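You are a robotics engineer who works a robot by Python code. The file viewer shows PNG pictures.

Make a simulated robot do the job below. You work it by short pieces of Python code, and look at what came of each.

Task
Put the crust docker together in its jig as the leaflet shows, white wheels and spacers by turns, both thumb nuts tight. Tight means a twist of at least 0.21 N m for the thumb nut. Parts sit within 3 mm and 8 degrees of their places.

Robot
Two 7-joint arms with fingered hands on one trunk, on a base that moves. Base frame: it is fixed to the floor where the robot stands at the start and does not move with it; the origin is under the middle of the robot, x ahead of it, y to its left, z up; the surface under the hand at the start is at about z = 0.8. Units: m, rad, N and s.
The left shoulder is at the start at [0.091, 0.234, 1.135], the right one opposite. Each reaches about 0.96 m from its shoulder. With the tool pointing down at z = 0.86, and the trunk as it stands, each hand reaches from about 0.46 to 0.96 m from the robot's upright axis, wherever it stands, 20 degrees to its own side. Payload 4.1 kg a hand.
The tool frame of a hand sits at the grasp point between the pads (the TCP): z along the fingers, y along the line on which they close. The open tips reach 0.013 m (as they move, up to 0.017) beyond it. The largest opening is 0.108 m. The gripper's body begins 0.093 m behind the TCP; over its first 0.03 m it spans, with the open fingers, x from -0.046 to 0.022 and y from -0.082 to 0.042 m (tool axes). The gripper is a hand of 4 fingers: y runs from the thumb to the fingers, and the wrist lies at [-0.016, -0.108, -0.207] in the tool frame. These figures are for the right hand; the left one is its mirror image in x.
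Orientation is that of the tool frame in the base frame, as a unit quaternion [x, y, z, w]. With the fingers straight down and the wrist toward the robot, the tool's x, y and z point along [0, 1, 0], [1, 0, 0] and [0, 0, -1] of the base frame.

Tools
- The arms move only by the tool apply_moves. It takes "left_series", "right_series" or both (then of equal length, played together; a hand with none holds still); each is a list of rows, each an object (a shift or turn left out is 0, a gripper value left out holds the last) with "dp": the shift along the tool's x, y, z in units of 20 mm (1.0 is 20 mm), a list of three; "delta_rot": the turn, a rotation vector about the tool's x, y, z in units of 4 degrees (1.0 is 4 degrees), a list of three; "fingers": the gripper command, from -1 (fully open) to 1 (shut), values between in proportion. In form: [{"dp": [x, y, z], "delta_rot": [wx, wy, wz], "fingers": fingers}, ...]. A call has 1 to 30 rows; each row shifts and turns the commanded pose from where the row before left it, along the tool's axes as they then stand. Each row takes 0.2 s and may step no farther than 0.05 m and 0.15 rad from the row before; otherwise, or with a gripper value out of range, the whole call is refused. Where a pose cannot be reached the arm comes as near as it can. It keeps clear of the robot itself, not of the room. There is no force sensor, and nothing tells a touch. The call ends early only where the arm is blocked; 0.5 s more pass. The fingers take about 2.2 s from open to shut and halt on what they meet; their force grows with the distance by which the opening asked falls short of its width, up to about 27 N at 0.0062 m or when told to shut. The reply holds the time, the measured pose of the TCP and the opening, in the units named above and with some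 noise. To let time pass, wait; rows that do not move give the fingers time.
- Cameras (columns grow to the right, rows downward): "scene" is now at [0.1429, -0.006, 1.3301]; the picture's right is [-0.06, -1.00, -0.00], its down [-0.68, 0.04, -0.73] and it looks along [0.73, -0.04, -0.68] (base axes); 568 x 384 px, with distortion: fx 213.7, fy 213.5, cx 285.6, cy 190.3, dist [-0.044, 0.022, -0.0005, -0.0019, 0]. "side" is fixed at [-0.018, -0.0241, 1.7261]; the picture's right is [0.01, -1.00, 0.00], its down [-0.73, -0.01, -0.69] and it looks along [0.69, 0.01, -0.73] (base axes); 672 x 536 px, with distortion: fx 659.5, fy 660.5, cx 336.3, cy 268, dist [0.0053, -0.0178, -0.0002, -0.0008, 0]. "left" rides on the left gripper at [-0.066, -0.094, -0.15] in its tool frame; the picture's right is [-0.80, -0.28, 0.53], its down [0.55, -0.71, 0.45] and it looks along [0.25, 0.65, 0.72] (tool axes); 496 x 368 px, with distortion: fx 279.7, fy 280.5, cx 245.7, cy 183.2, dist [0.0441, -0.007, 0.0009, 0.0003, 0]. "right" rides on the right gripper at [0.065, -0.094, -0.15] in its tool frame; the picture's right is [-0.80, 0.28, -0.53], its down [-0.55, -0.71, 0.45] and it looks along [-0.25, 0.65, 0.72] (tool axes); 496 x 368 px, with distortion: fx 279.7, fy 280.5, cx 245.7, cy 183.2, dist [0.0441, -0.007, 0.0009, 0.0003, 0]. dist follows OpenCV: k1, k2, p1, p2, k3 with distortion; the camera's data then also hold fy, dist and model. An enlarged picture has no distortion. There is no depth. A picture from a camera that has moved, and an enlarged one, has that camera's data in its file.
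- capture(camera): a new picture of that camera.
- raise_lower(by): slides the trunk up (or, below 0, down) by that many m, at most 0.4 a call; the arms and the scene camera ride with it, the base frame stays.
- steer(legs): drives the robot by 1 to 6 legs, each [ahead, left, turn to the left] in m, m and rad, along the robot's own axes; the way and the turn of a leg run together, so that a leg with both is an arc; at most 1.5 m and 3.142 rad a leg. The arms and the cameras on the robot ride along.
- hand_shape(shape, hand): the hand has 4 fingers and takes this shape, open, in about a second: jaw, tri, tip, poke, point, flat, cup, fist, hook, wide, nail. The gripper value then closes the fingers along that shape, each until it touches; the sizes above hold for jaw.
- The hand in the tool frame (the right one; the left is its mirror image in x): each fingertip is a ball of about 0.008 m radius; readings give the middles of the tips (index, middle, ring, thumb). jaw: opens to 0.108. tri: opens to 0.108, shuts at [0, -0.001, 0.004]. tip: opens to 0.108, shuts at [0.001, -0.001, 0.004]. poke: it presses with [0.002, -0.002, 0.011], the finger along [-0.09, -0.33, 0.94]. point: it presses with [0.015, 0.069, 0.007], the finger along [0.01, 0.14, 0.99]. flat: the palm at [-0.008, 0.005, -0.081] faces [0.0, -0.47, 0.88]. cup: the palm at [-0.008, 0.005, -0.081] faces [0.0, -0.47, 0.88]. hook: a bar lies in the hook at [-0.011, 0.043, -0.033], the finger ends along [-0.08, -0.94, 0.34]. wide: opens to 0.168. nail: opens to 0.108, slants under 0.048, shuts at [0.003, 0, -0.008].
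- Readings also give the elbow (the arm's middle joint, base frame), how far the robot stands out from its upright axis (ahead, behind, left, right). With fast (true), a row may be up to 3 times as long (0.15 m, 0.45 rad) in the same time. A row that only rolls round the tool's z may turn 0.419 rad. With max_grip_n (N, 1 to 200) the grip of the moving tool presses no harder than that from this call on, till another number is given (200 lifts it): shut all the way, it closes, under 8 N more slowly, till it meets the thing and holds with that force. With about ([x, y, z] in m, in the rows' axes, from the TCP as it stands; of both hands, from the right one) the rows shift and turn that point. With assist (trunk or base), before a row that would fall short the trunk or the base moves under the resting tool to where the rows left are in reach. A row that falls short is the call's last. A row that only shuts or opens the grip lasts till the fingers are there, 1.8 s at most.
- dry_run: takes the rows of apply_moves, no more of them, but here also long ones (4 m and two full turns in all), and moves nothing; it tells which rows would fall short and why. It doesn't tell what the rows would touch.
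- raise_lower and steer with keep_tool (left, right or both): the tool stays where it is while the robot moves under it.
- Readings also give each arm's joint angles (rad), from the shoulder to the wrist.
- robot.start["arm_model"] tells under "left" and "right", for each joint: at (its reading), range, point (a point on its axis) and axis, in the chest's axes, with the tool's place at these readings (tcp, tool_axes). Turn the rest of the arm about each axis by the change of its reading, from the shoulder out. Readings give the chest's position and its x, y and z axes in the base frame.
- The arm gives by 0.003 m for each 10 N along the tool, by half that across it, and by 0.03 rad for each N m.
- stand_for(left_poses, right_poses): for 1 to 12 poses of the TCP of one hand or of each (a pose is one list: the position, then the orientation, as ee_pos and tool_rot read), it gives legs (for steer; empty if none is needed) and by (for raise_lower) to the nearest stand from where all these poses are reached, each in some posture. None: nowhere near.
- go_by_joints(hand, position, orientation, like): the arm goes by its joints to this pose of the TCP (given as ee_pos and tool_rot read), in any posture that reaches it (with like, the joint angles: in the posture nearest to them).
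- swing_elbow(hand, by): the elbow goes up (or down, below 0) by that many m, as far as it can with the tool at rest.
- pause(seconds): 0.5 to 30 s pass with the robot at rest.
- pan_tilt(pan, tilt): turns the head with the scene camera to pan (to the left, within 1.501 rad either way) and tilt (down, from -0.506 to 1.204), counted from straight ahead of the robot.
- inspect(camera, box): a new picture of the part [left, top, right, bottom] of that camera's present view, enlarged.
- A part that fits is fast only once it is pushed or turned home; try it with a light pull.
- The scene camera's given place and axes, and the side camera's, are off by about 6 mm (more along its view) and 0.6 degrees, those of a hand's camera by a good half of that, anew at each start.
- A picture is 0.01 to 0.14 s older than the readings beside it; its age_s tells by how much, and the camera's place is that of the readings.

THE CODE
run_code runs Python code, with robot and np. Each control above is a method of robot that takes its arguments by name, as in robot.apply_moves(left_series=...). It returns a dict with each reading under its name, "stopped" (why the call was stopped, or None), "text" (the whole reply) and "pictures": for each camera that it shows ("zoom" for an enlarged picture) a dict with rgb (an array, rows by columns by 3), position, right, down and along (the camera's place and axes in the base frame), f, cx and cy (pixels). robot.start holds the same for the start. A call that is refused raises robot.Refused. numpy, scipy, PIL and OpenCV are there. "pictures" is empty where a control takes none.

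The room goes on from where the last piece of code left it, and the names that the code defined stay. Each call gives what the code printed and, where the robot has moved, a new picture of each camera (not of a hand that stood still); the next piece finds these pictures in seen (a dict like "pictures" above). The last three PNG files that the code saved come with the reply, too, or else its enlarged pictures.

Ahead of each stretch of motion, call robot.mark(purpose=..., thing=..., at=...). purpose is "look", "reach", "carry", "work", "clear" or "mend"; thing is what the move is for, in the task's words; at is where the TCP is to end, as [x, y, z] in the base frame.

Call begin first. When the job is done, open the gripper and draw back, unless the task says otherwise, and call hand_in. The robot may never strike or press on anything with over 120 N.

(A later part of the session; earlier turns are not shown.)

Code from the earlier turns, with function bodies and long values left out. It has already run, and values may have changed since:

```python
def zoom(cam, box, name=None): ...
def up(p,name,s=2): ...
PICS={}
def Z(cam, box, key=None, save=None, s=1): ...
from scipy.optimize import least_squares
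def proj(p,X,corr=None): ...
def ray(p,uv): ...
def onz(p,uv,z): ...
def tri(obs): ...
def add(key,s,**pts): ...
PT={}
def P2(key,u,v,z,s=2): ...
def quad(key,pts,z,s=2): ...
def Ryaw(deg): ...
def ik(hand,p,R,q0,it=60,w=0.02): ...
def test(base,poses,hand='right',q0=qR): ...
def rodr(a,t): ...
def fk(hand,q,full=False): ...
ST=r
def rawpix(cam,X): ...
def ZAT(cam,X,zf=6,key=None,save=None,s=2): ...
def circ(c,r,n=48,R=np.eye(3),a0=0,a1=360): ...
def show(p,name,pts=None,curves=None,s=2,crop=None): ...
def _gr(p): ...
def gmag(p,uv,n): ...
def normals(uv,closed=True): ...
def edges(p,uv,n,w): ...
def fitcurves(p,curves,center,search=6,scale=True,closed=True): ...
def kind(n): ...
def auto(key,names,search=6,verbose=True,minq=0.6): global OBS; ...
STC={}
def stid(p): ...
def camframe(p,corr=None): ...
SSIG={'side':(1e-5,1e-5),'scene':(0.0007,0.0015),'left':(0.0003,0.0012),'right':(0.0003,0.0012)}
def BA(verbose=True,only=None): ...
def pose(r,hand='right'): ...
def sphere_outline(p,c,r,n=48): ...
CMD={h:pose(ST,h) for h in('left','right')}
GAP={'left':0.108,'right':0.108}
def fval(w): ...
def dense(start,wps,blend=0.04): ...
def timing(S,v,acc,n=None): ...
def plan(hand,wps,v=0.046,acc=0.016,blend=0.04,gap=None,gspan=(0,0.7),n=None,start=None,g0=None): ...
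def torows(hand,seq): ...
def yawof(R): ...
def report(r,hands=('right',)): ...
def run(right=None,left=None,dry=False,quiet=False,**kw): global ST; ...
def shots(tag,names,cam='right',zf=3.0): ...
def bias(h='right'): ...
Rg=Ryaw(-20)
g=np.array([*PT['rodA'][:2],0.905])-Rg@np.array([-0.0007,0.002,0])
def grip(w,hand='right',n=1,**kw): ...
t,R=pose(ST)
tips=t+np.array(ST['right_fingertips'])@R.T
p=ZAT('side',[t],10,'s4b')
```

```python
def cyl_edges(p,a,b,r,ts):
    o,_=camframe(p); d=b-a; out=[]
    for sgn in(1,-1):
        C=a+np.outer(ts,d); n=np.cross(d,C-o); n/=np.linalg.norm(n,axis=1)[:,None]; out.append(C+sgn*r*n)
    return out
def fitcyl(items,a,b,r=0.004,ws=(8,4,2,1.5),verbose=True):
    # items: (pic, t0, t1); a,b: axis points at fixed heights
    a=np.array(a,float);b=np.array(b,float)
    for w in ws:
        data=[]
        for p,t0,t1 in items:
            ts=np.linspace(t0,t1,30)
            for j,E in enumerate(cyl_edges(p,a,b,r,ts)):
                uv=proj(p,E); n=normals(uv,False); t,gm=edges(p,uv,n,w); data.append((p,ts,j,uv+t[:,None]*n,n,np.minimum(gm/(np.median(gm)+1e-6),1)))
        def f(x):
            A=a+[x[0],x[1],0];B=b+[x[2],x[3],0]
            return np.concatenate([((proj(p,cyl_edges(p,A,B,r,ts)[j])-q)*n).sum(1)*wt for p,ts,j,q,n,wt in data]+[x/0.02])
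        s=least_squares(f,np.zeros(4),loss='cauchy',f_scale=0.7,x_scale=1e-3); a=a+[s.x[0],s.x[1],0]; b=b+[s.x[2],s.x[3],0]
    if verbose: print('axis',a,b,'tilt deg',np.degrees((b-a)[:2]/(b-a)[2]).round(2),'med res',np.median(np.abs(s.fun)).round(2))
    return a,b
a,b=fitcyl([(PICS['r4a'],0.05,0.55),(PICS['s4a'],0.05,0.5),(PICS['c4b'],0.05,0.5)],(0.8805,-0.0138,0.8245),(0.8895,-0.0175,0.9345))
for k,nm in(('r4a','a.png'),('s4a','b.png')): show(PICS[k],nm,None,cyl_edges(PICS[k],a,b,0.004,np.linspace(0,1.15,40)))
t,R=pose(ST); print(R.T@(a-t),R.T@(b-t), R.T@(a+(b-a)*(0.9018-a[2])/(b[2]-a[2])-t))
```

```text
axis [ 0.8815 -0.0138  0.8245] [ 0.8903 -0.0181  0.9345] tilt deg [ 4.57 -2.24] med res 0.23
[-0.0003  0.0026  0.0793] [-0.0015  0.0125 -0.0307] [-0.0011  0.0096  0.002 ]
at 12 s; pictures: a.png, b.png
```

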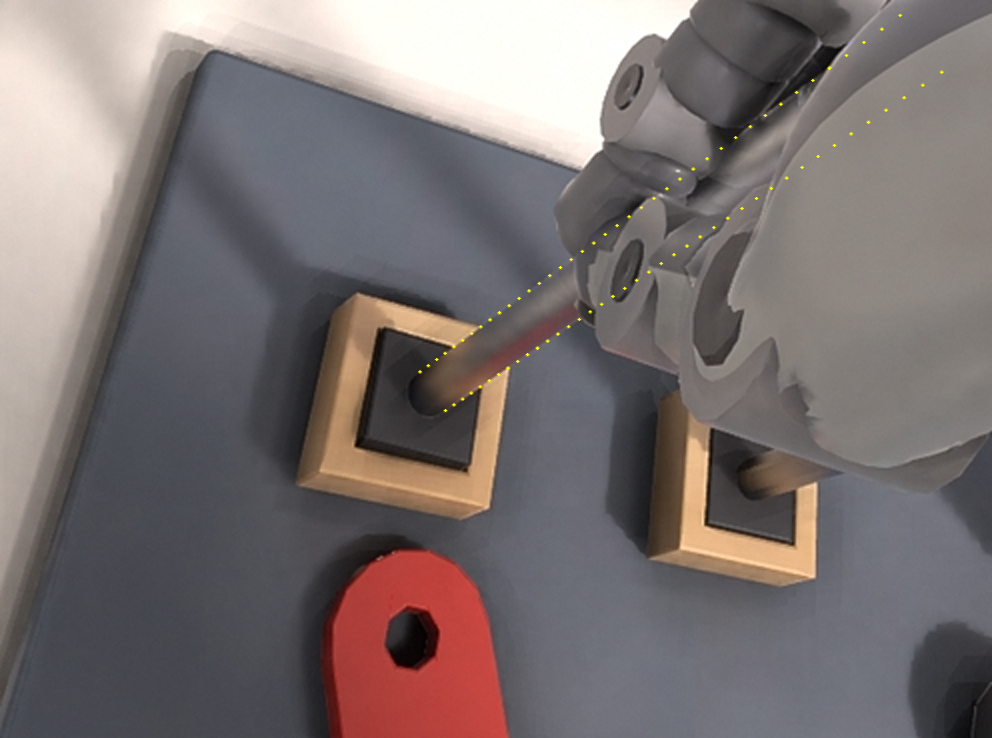

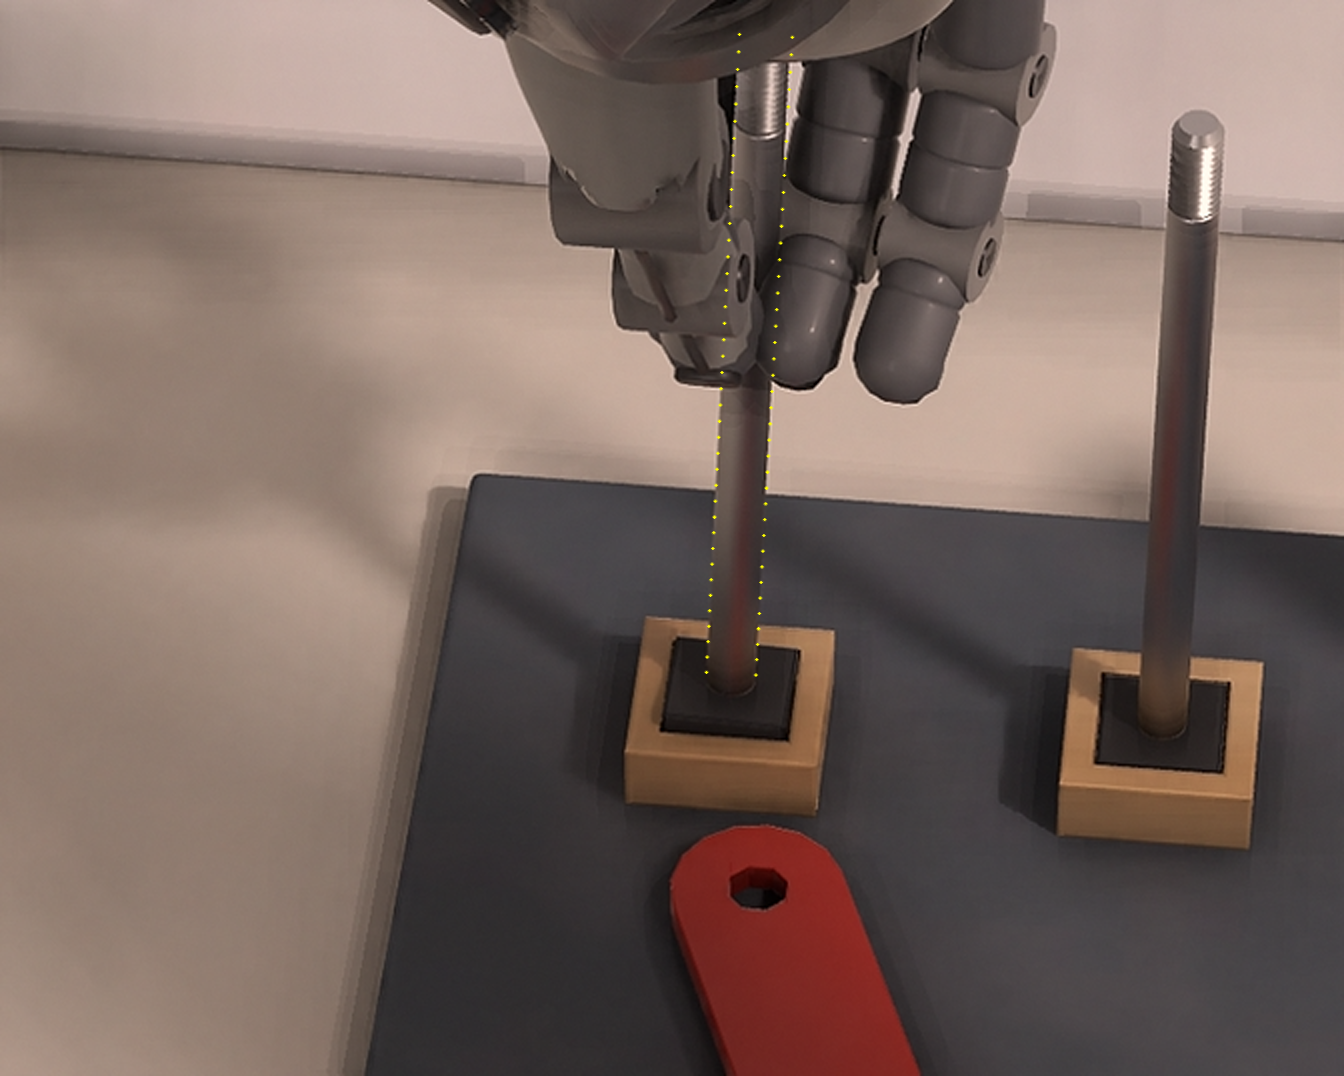

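```python
robot.mark(purpose="mend", thing="first rod", at=[0.869,-0.009,0.902])
p0,R=CMD['right']; ty=R[:,1]
seq=[(p0-ty*0.003+[0,0,-0.0005],R,0.0),(p0-ty*0.007+[0,0,-0.001],R,0.004),(p0-ty*0.009+[0,0,-0.0015],R,0.008),(p0-ty*0.011+[0,0,-0.002],R,0.012)]
r=run(seq); print(r['right_fingertips'])
def rodlook(tag,a,b,cams=('right','side','scene'),spans=None):
    its=[]
    for i,c in enumerate(cams):
        p=ZAT(c,[a,(np.array(a)+b)/2],{'right':2.5,'side':6,'scene':6,'left':4}[c],f'{tag}_{c}'); its.append((p,*(spans[i] if spans else (0.05,0.5))))
    a,b=fitcyl(its,a,b,ws=(14,8,4,2,1.5))
    for (p,_,_),nm in zip(its,'abc'): show(p,nm+'.png',None,cyl_edges(p,a,b,0.004,np.linspace(0,1.15,30)),s=2 if p['cam']!='side' else 1)
    return a,b
a,b=rodlook('k5',a,b-ty*0.002)
t,R=pose(ST); print(R.T@(a+(b-a)*(t[2]-0.003-a[2])/(b[2]-a[2])-t))
```

```text
right t 13.8 pos [ 0.8679 -0.0093  0.9032] err mm [-2.1  0.7  2. ] rot err [-0.19 -0.13  0.05] yaw -20.0 gap 0.0137 q [1.258, 0.668, -0.866, 1.281, -2.436, 1.569, -1.974] 
[[0.0085, 0.0171, 0.0049], [-0.0099, 0.0169, 0.0043], [-0.0267, 0.014, -0.0004], [0.0003, -0.0152, 0.0027]]
axis [ 0.8807 -0.0136  0.8245] [ 0.8929 -0.0187  0.9345] tilt deg [ 6.3  -2.61] med res 0.16
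[-0.0001  0.0226  0.0031]
at 14 s; pictures: scene, right, side, a.png, b.png, c.png
```

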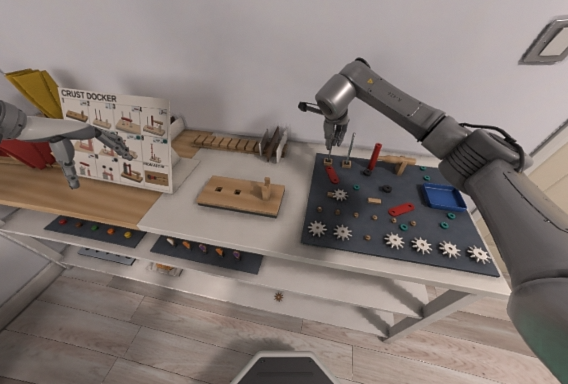

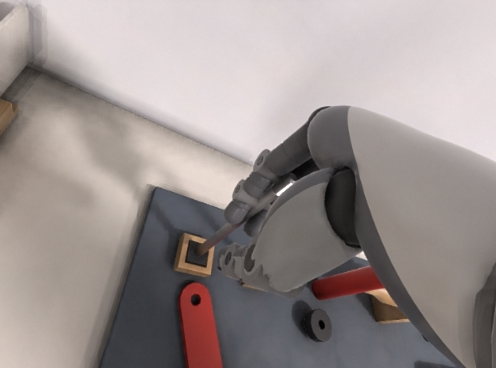

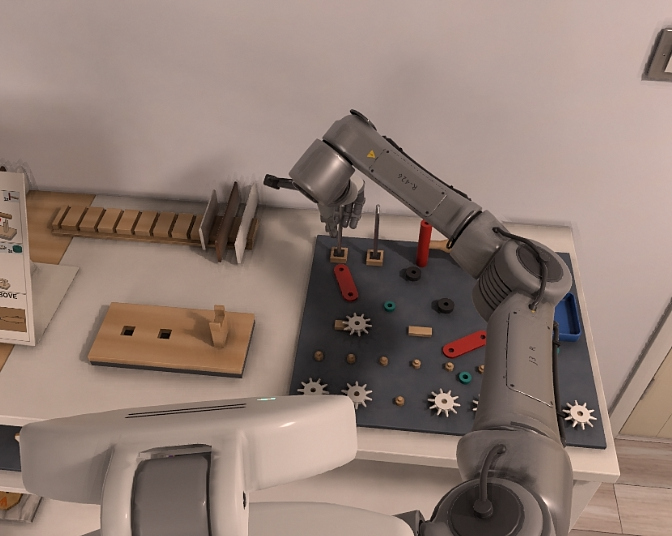

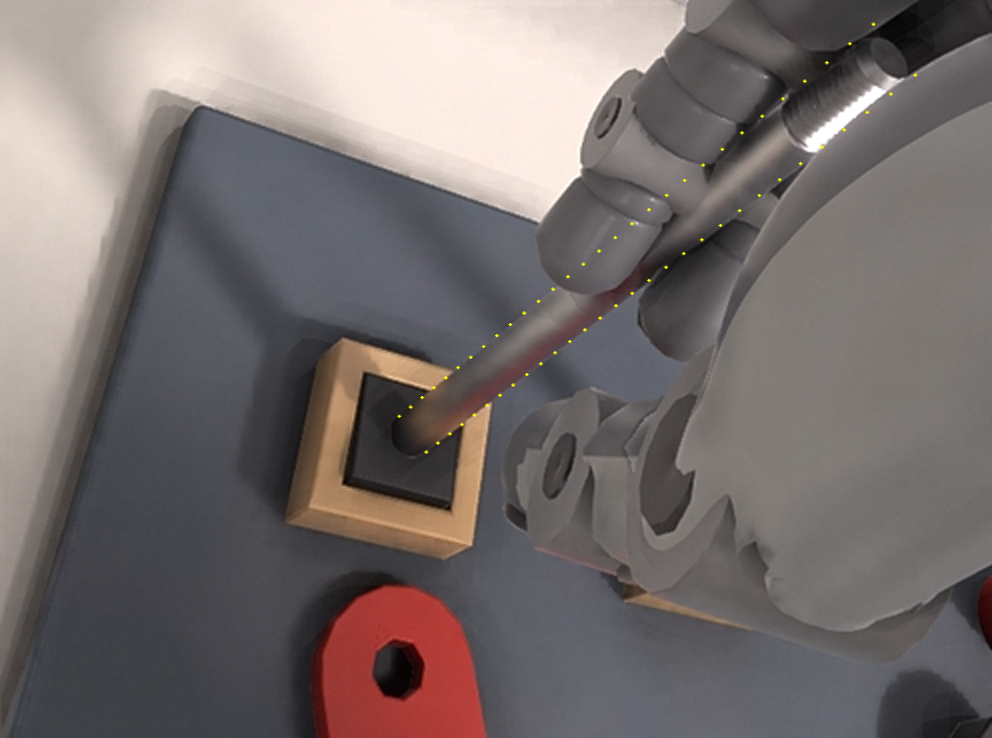

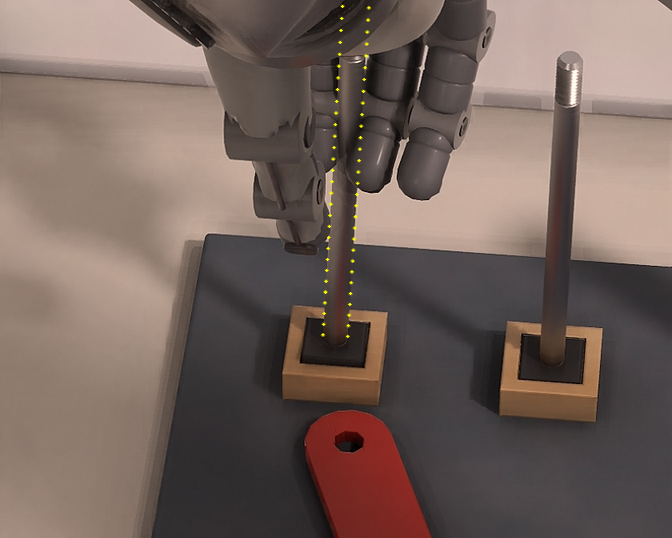

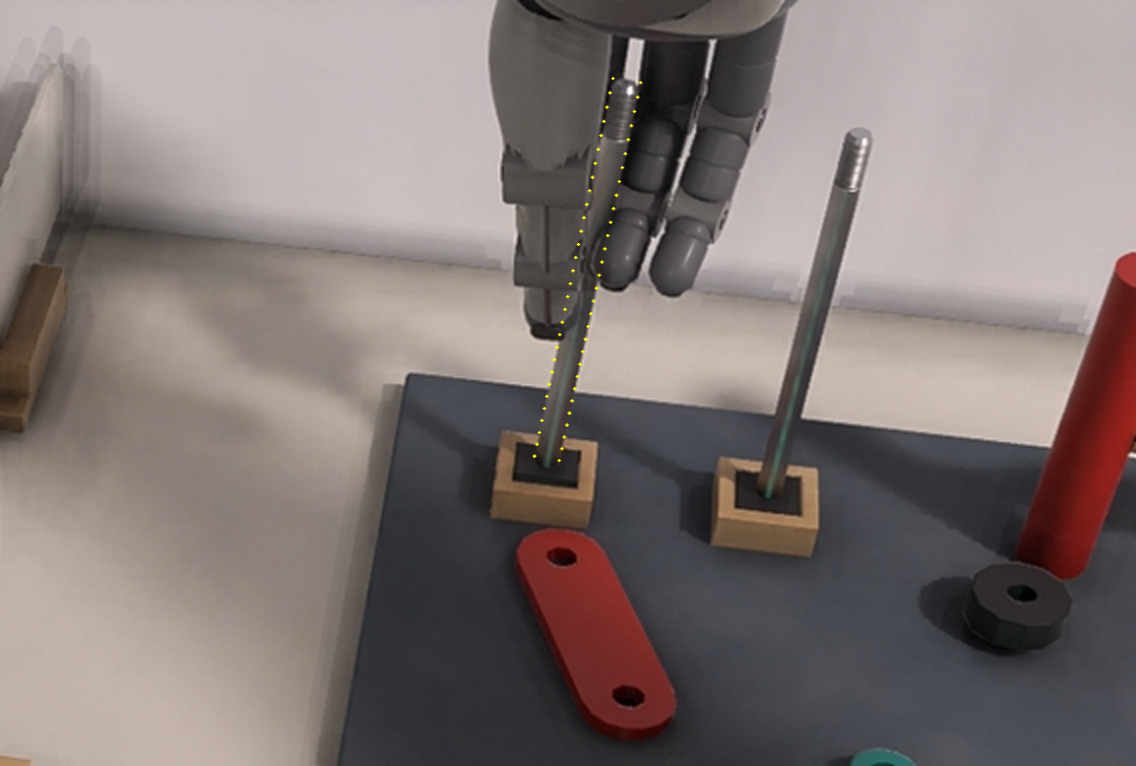

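```python
p0,R=CMD['right']
seq=[(p0+ty*0.010*s**1.3+[0,0,-0.017*s],R,0.012) for s in np.linspace(0,1,6)[1:]]
r=run(seq); print(r['right_fingertips'])
a,b=rodlook('k6',a,b-ty*0.004,spans=[(0.05,0.35)]*3)
t,R=pose(ST); print(R.T@(a+(b-a)*(t[2]-0.003-a[2])/(b[2]-a[2])-t))
```

```text
right t 15.4 pos [ 0.8768 -0.0115  0.8865] err mm [-2.6  1.9  2.3] rot err [-0.12 -0.23  0.05] yaw -20.0 gap 0.0111 q [1.244, 0.656, -0.876, 1.241, -2.449, 1.525, -1.986] 
[[0.0089, 0.0121, 0.0047], [-0.0089, 0.0134, 0.0037], [-0.0267, 0.014, -0.0004], [0.0003, -0.0152, 0.0027]]
axis [ 0.88   -0.0142  0.8245] [ 0.8953 -0.0182  0.9345] tilt deg [ 7.99 -2.07] med res 0.21
[-0.0007  0.0124  0.0031]
at 15 s; pictures: scene, right, side, a.png, b.png, c.png
```

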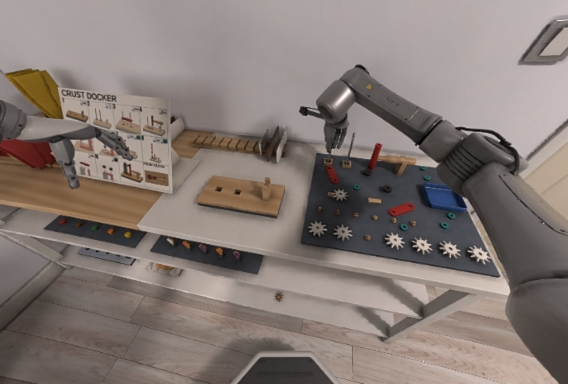

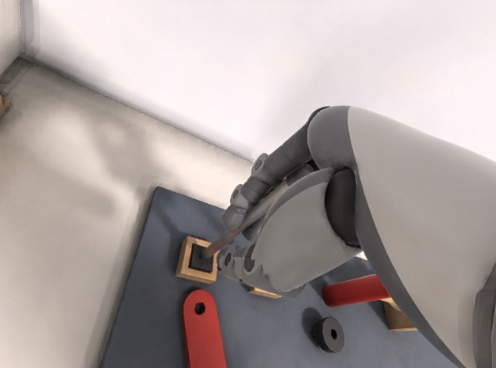

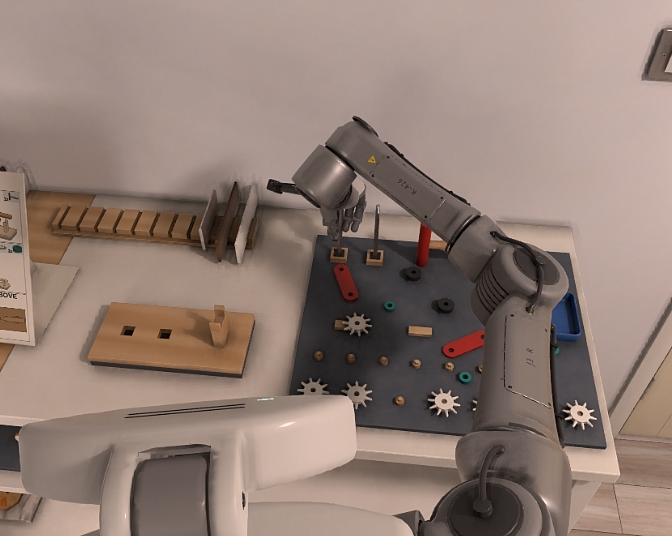

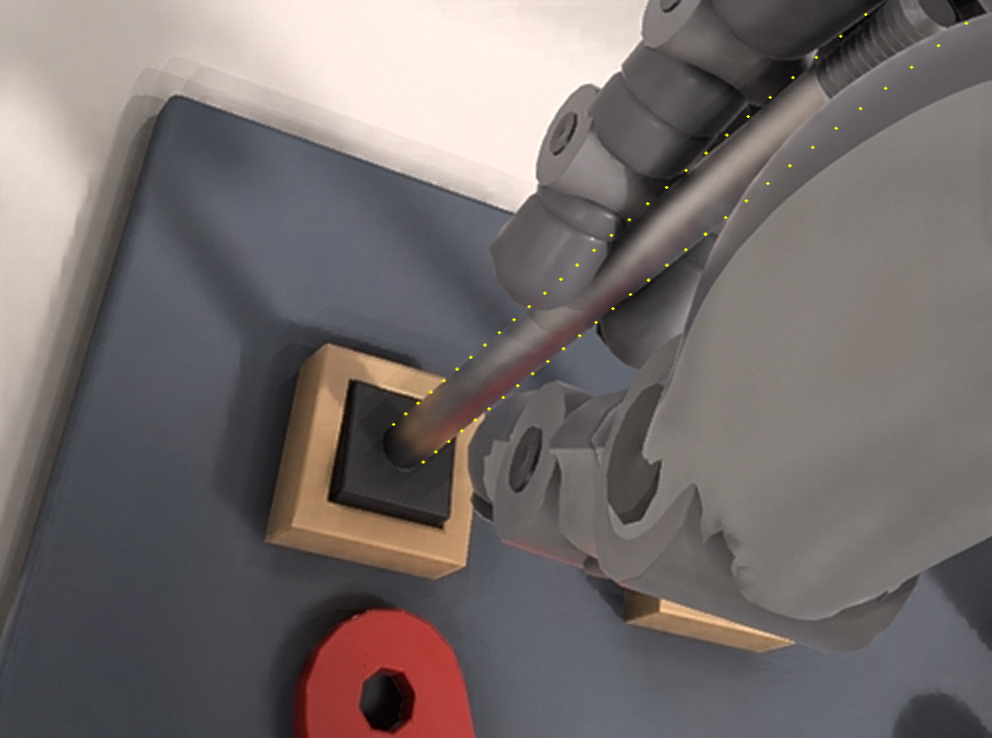

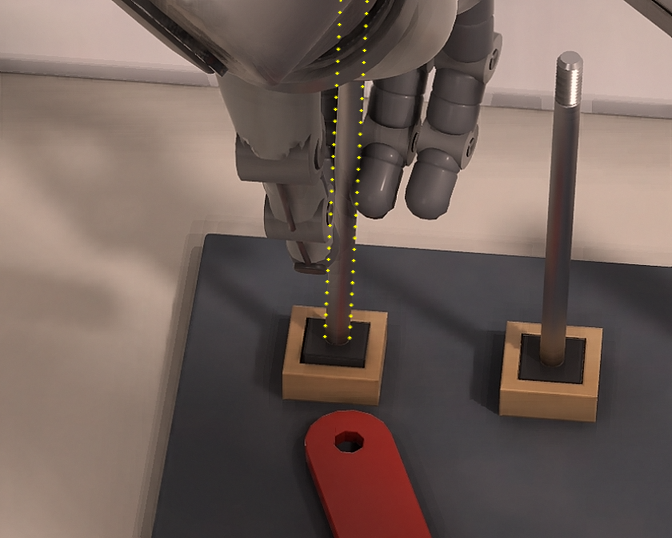

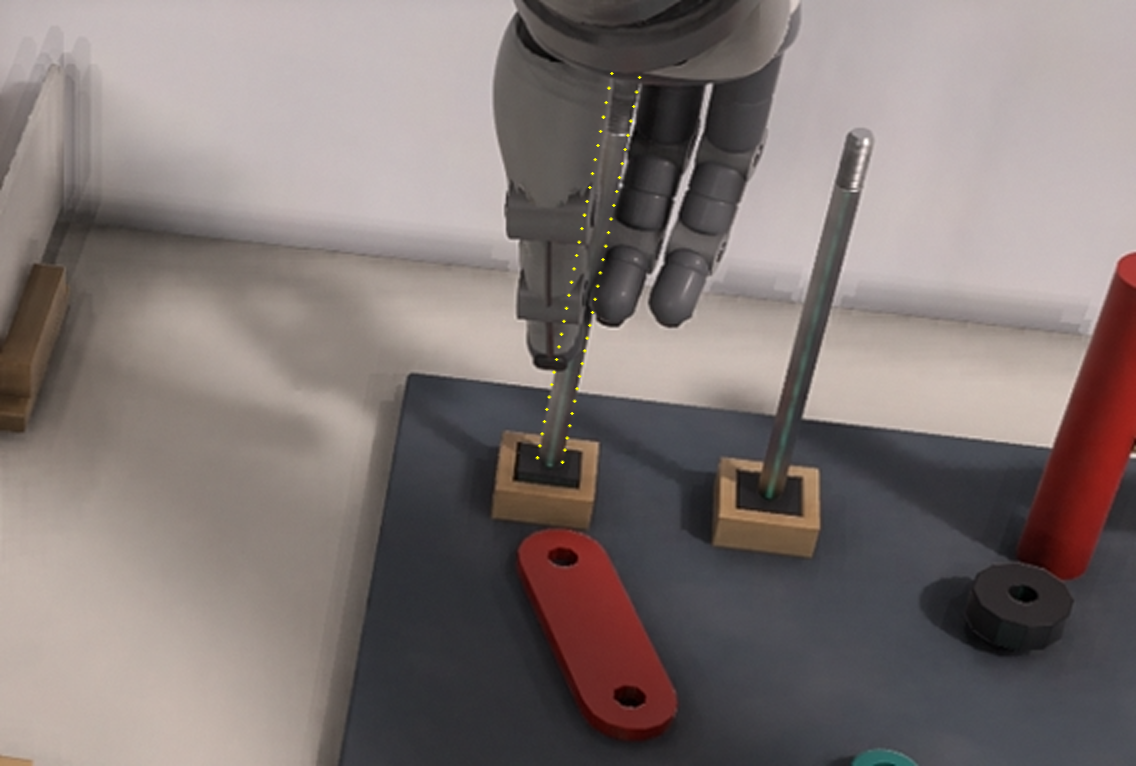

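```python
p0,R=CMD['right']
seq=[(p0+[0,0,-0.002],R,0.012),(p0+[0,0,-0.004],R,0.018),(p0+[0,0,-0.005],R,0.024)]
r=run(seq); print(r['right_fingertips'])
a,b=rodlook('k7',a,(a[0]+0.004,a[1]-0.001,b[2]),spans=[(0.05,0.35)]*3)
t,R=pose(ST); print(R.T@(a+(b-a)*(t[2]-0.003-a[2])/(b[2]-a[2])-t))
```

```text
right t 16.6 pos [ 0.8767 -0.0129  0.8793] err mm [-2.7  0.5  0.1] rot err [-0.09 -0.07 -0.11] yaw -20.1 gap 0.0242 q [1.239, 0.654, -0.88, 1.239, -2.45, 1.518, -1.983] 
[[0.0081, 0.0217, 0.0046], [-0.0106, 0.0207, 0.0058], [-0.0275, 0.0193, -0.0003], [-0.0006, -0.0209, 0.0025]]
axis [ 0.8811 -0.0138  0.8245] [ 0.883  -0.0138  0.9345] tilt deg [1.   0.02] med res 0.17
[0.001  0.0053 0.003 ]
at 17 s; pictures: scene, right, side, a.png, b.png, c.png
```

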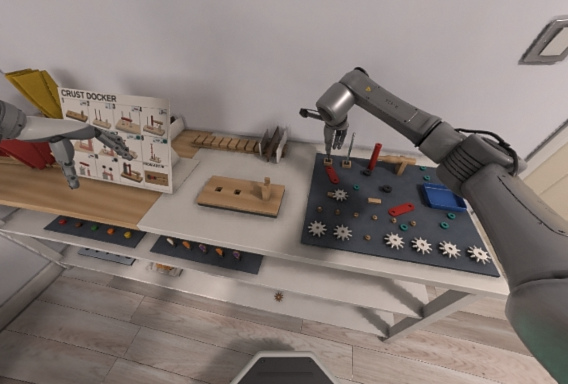

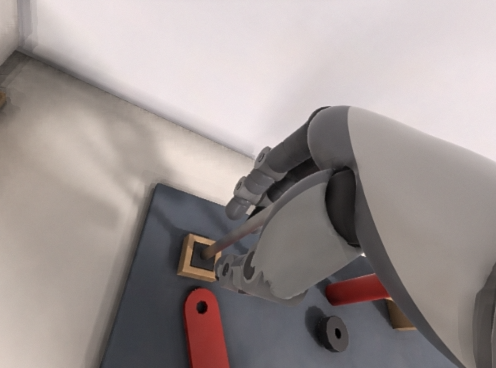

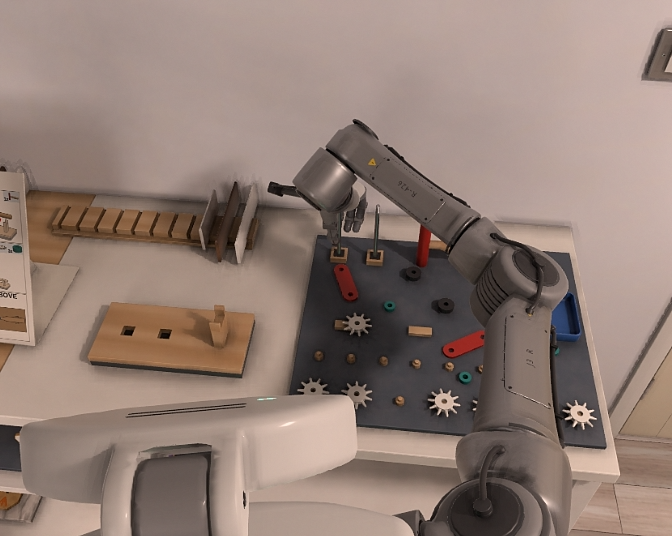

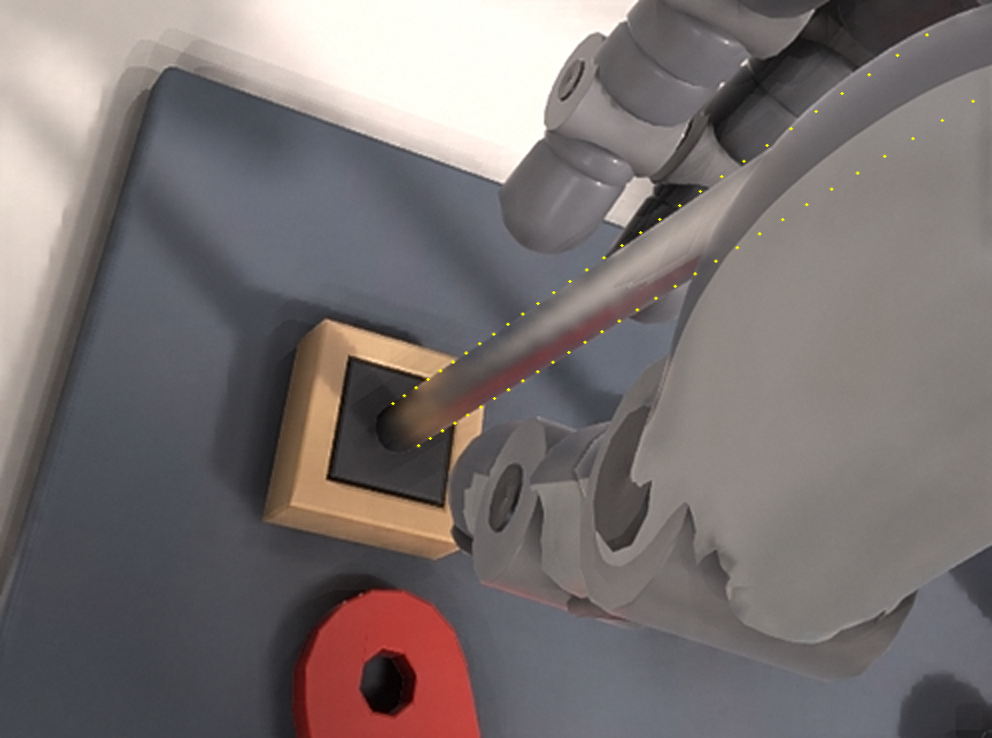

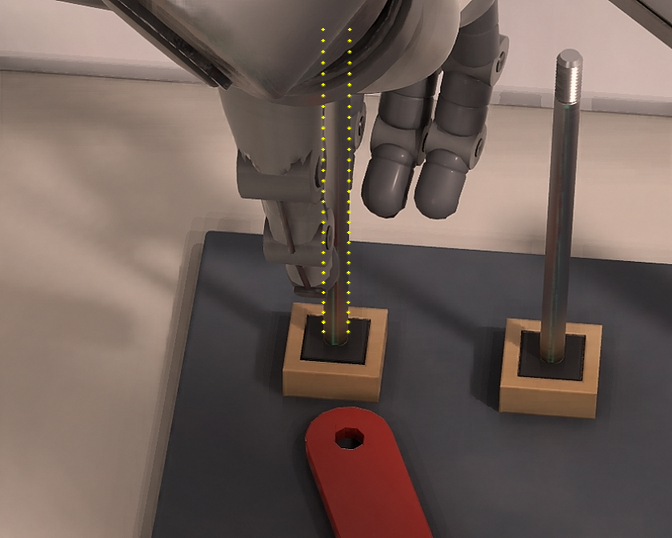

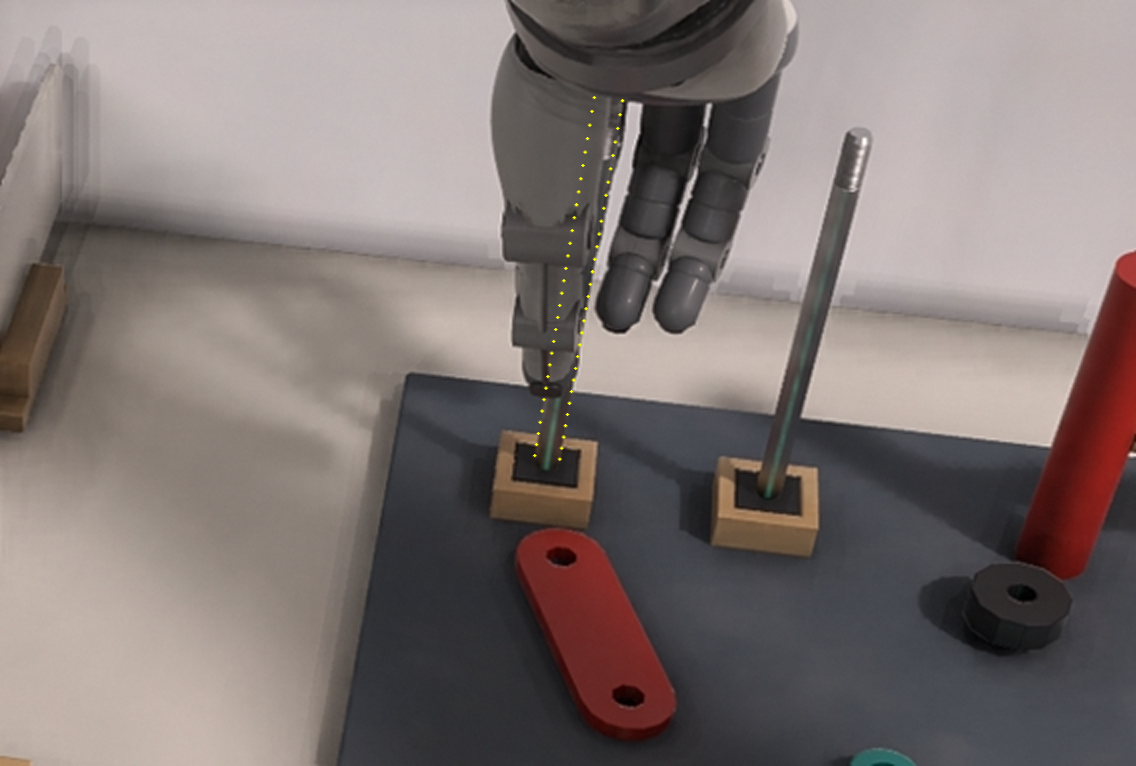

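```python
robot.mark(purpose="mend", thing="first rod", at=[0.88,-0.014,0.958])
b_=np.array([-0.002,0.001,0.0008])
r=run(plan('right',[(np.array([0.8803,-0.0145,0.958])-b_,-20)],gap=0.06,gspan=(0,1)))
ST=r=robot.hand_shape(shape='tip',hand='right'); GAP['right']=0.108
report(r); print(r['right_fingertips'])
```

```text
right t 18.2 pos [ 0.8807 -0.0146  0.9594] err mm [-1.6  0.9  2.2] rot err [-0.12 -0.23  0.05] yaw -20.0 gap 0.0512 q [1.339, 0.682, -0.838, 1.222, -2.393, 1.606, -2.044] 
right t 19.2 pos [ 0.8808 -0.0147  0.9594] err mm [-1.5  0.8  2.2] rot err [-0.12 -0.23  0.05] yaw -20.0 gap 0.099 q [1.339, 0.682, -0.838, 1.223, -2.393, 1.606, -2.044] 
[[0.0009, 0.0613, 0.0026], [-0.01, -0.0038, -0.0491], [-0.026, -0.0082, -0.0543], [-0.0066, -0.0595, 0.0019]]
at 19 s; pictures: scene, right, side
```

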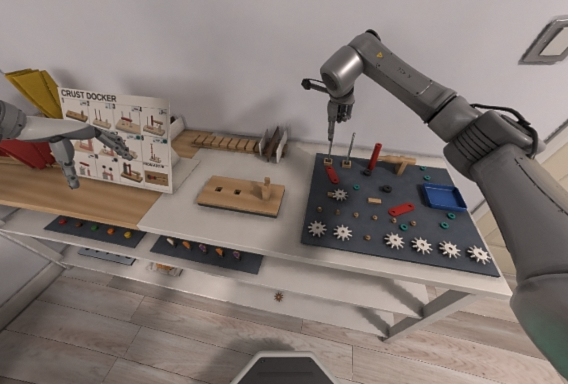

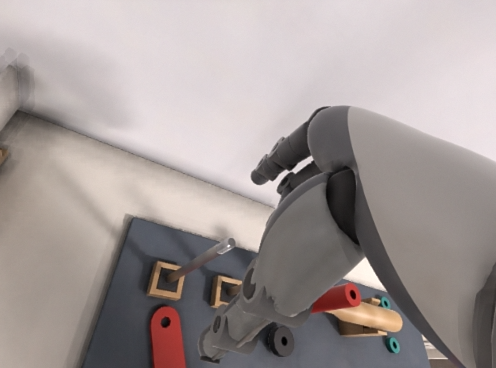

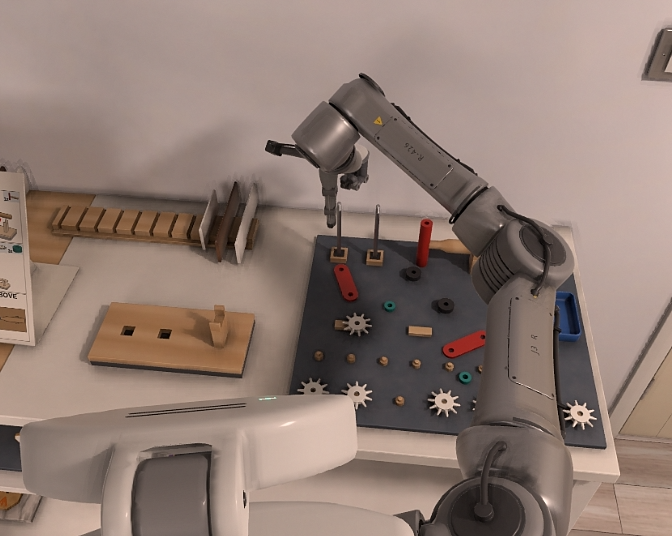

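```python
p=ZAT('right',[PT['rodA'],PT['hA_nl']],2.5,'r8a'); auto('r8a',['L1f'],9); show(p,'c.png',PT)
robot.mark(purpose="reach", thing="first rod", at=[0.8805,-0.0148,0.931])
g=np.array([0.8804,-0.0140,0.931])-Rg@np.array([0.0005,-0.001,0]); b_=np.array([-0.0016,0.0009,0.0008])
r=run(plan('right',[(g-b_,-20)],gap=0.024,gspan=(0,1),n=8)); print(r['right_fingertips'], pose(r)[0]-g)
t,R=pose(ST); tips=t+np.array(ST['right_fingertips'])@R.T
p=ZAT('right',[t+[0,0,-0.02]],3,'r9a'); show(p,'a.png',PT,[sphere_outline(p,c,0.008) for c in tips])
p=ZAT('side',[t],6,'s9a'); show(p,'b.png',PT,[sphere_outline(p,c,0.008) for c in tips],s=1)
```

```text
r8a L1f [-1.2 -1. ] [9.31] 0.96
right t 25.2 pos [ 0.8805 -0.0138  0.9315] err mm [-2.3  1.9  1.3] rot err [-0.12 -0.23  0.05] yaw -20.0 gap 0.0207 q [1.288, 0.661, -0.824, 1.229, -2.438, 1.583, -2.035] 
[[0.0002, 0.0184, 0.0055], [-0.0094, -0.0048, -0.0507], [-0.0263, -0.0079, -0.0599], [-0.0014, -0.0197, 0.0026]] [-0.0007  0.001   0.0005]
at 25 s; pictures: scene, right, side, c.png, a.png, b.png
```

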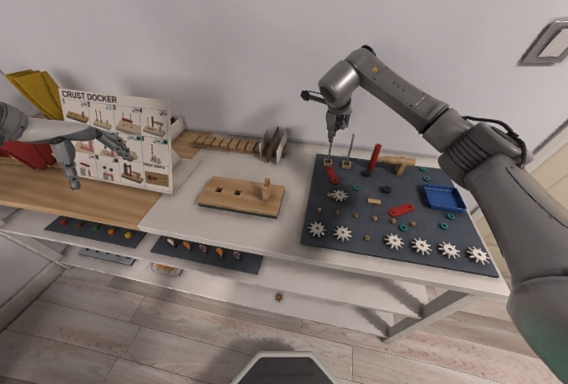

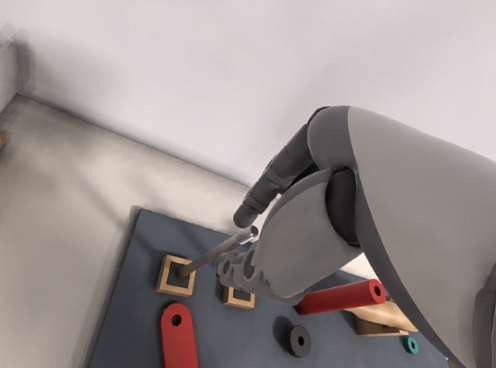

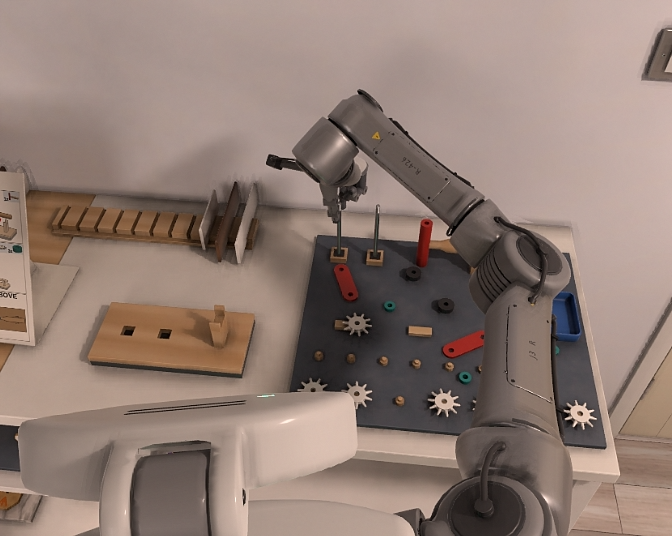

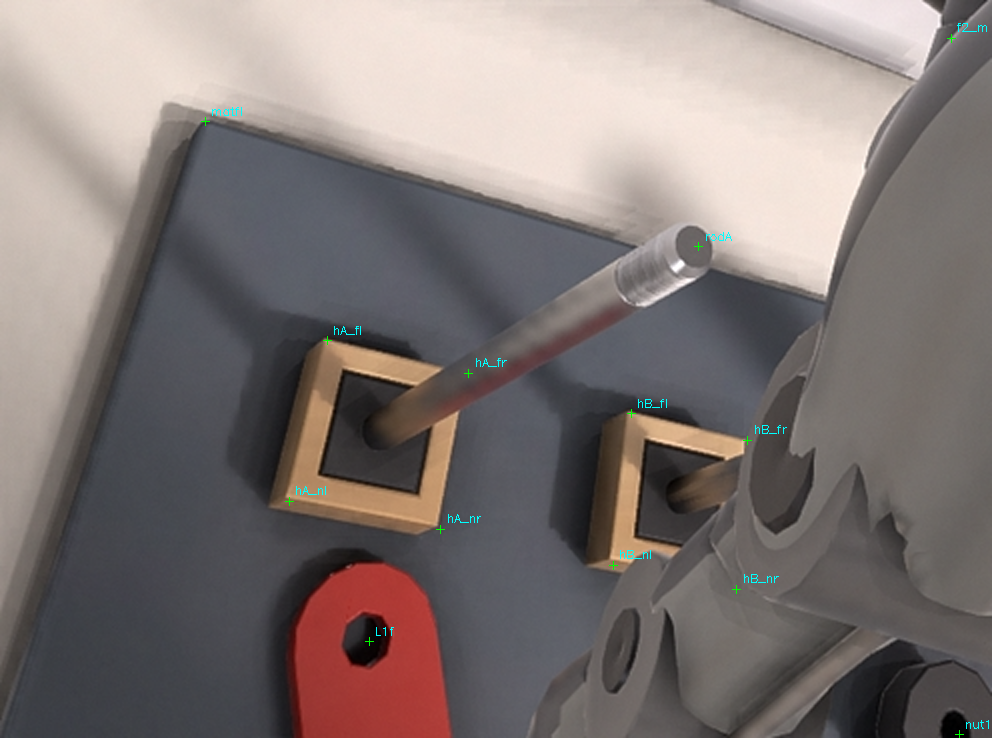

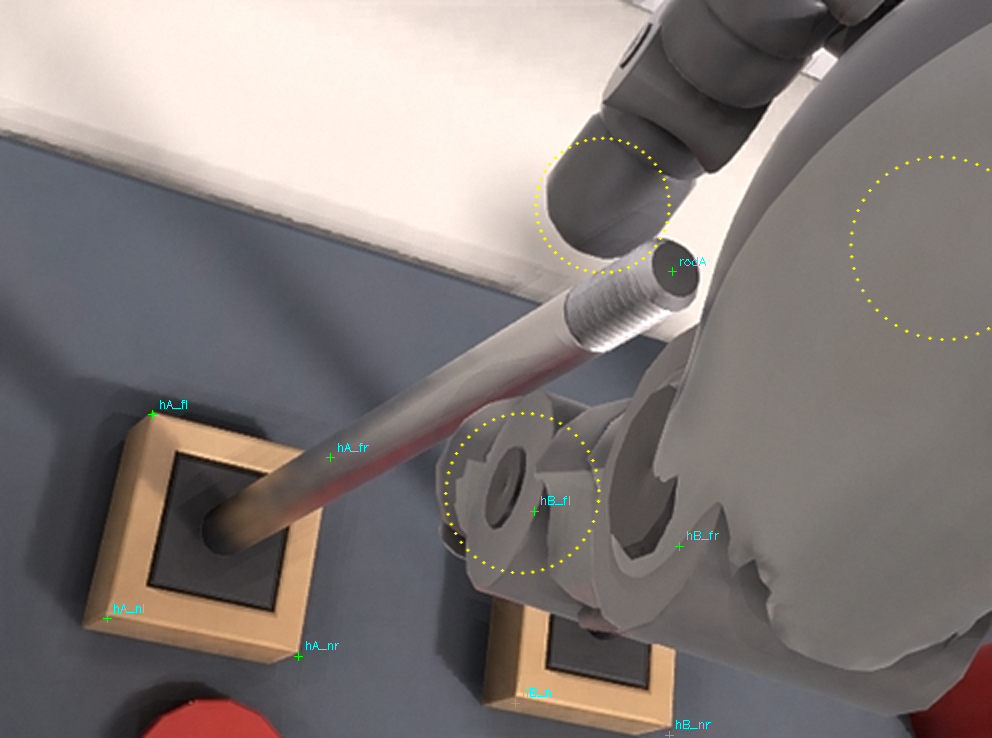

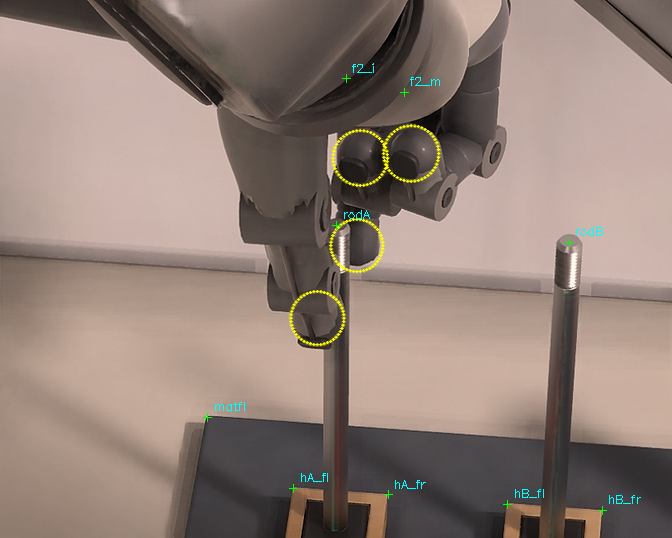

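```python
r=grip(0.0,max_grip_n=12)
a,b=rodlook('k10',(0.8803,-0.014,0.8245),(0.8803,-0.014,0.9345),spans=[(0.05,0.6)]*3)
t,R=pose(ST); print(R.T@(a+(b-a)*(t[2]-0.003-a[2])/(b[2]-a[2])-t))
```

```text
right t 26.7 pos [ 0.8804 -0.0137  0.9312] err mm [-2.4  2.   1. ] rot err [-0.12 -0.23  0.05] yaw -20.0 gap 0.0037 q [1.286, 0.661, -0.824, 1.229, -2.438, 1.583, -2.035] 
[[0.0012, 0.008, 0.0046], [-0.0093, -0.0044, -0.055], [-0.0271, -0.0069, -0.0647], [0.0005, -0.0102, 0.0036]]
axis [ 0.8803 -0.0135  0.8245] [ 0.8809 -0.0141  0.9345] tilt deg [ 0.29 -0.31] med res 0.18
[-0.0001  0.0005  0.003 ]
at 27 s; pictures: scene, right, side, a.png, b.png, c.png
```

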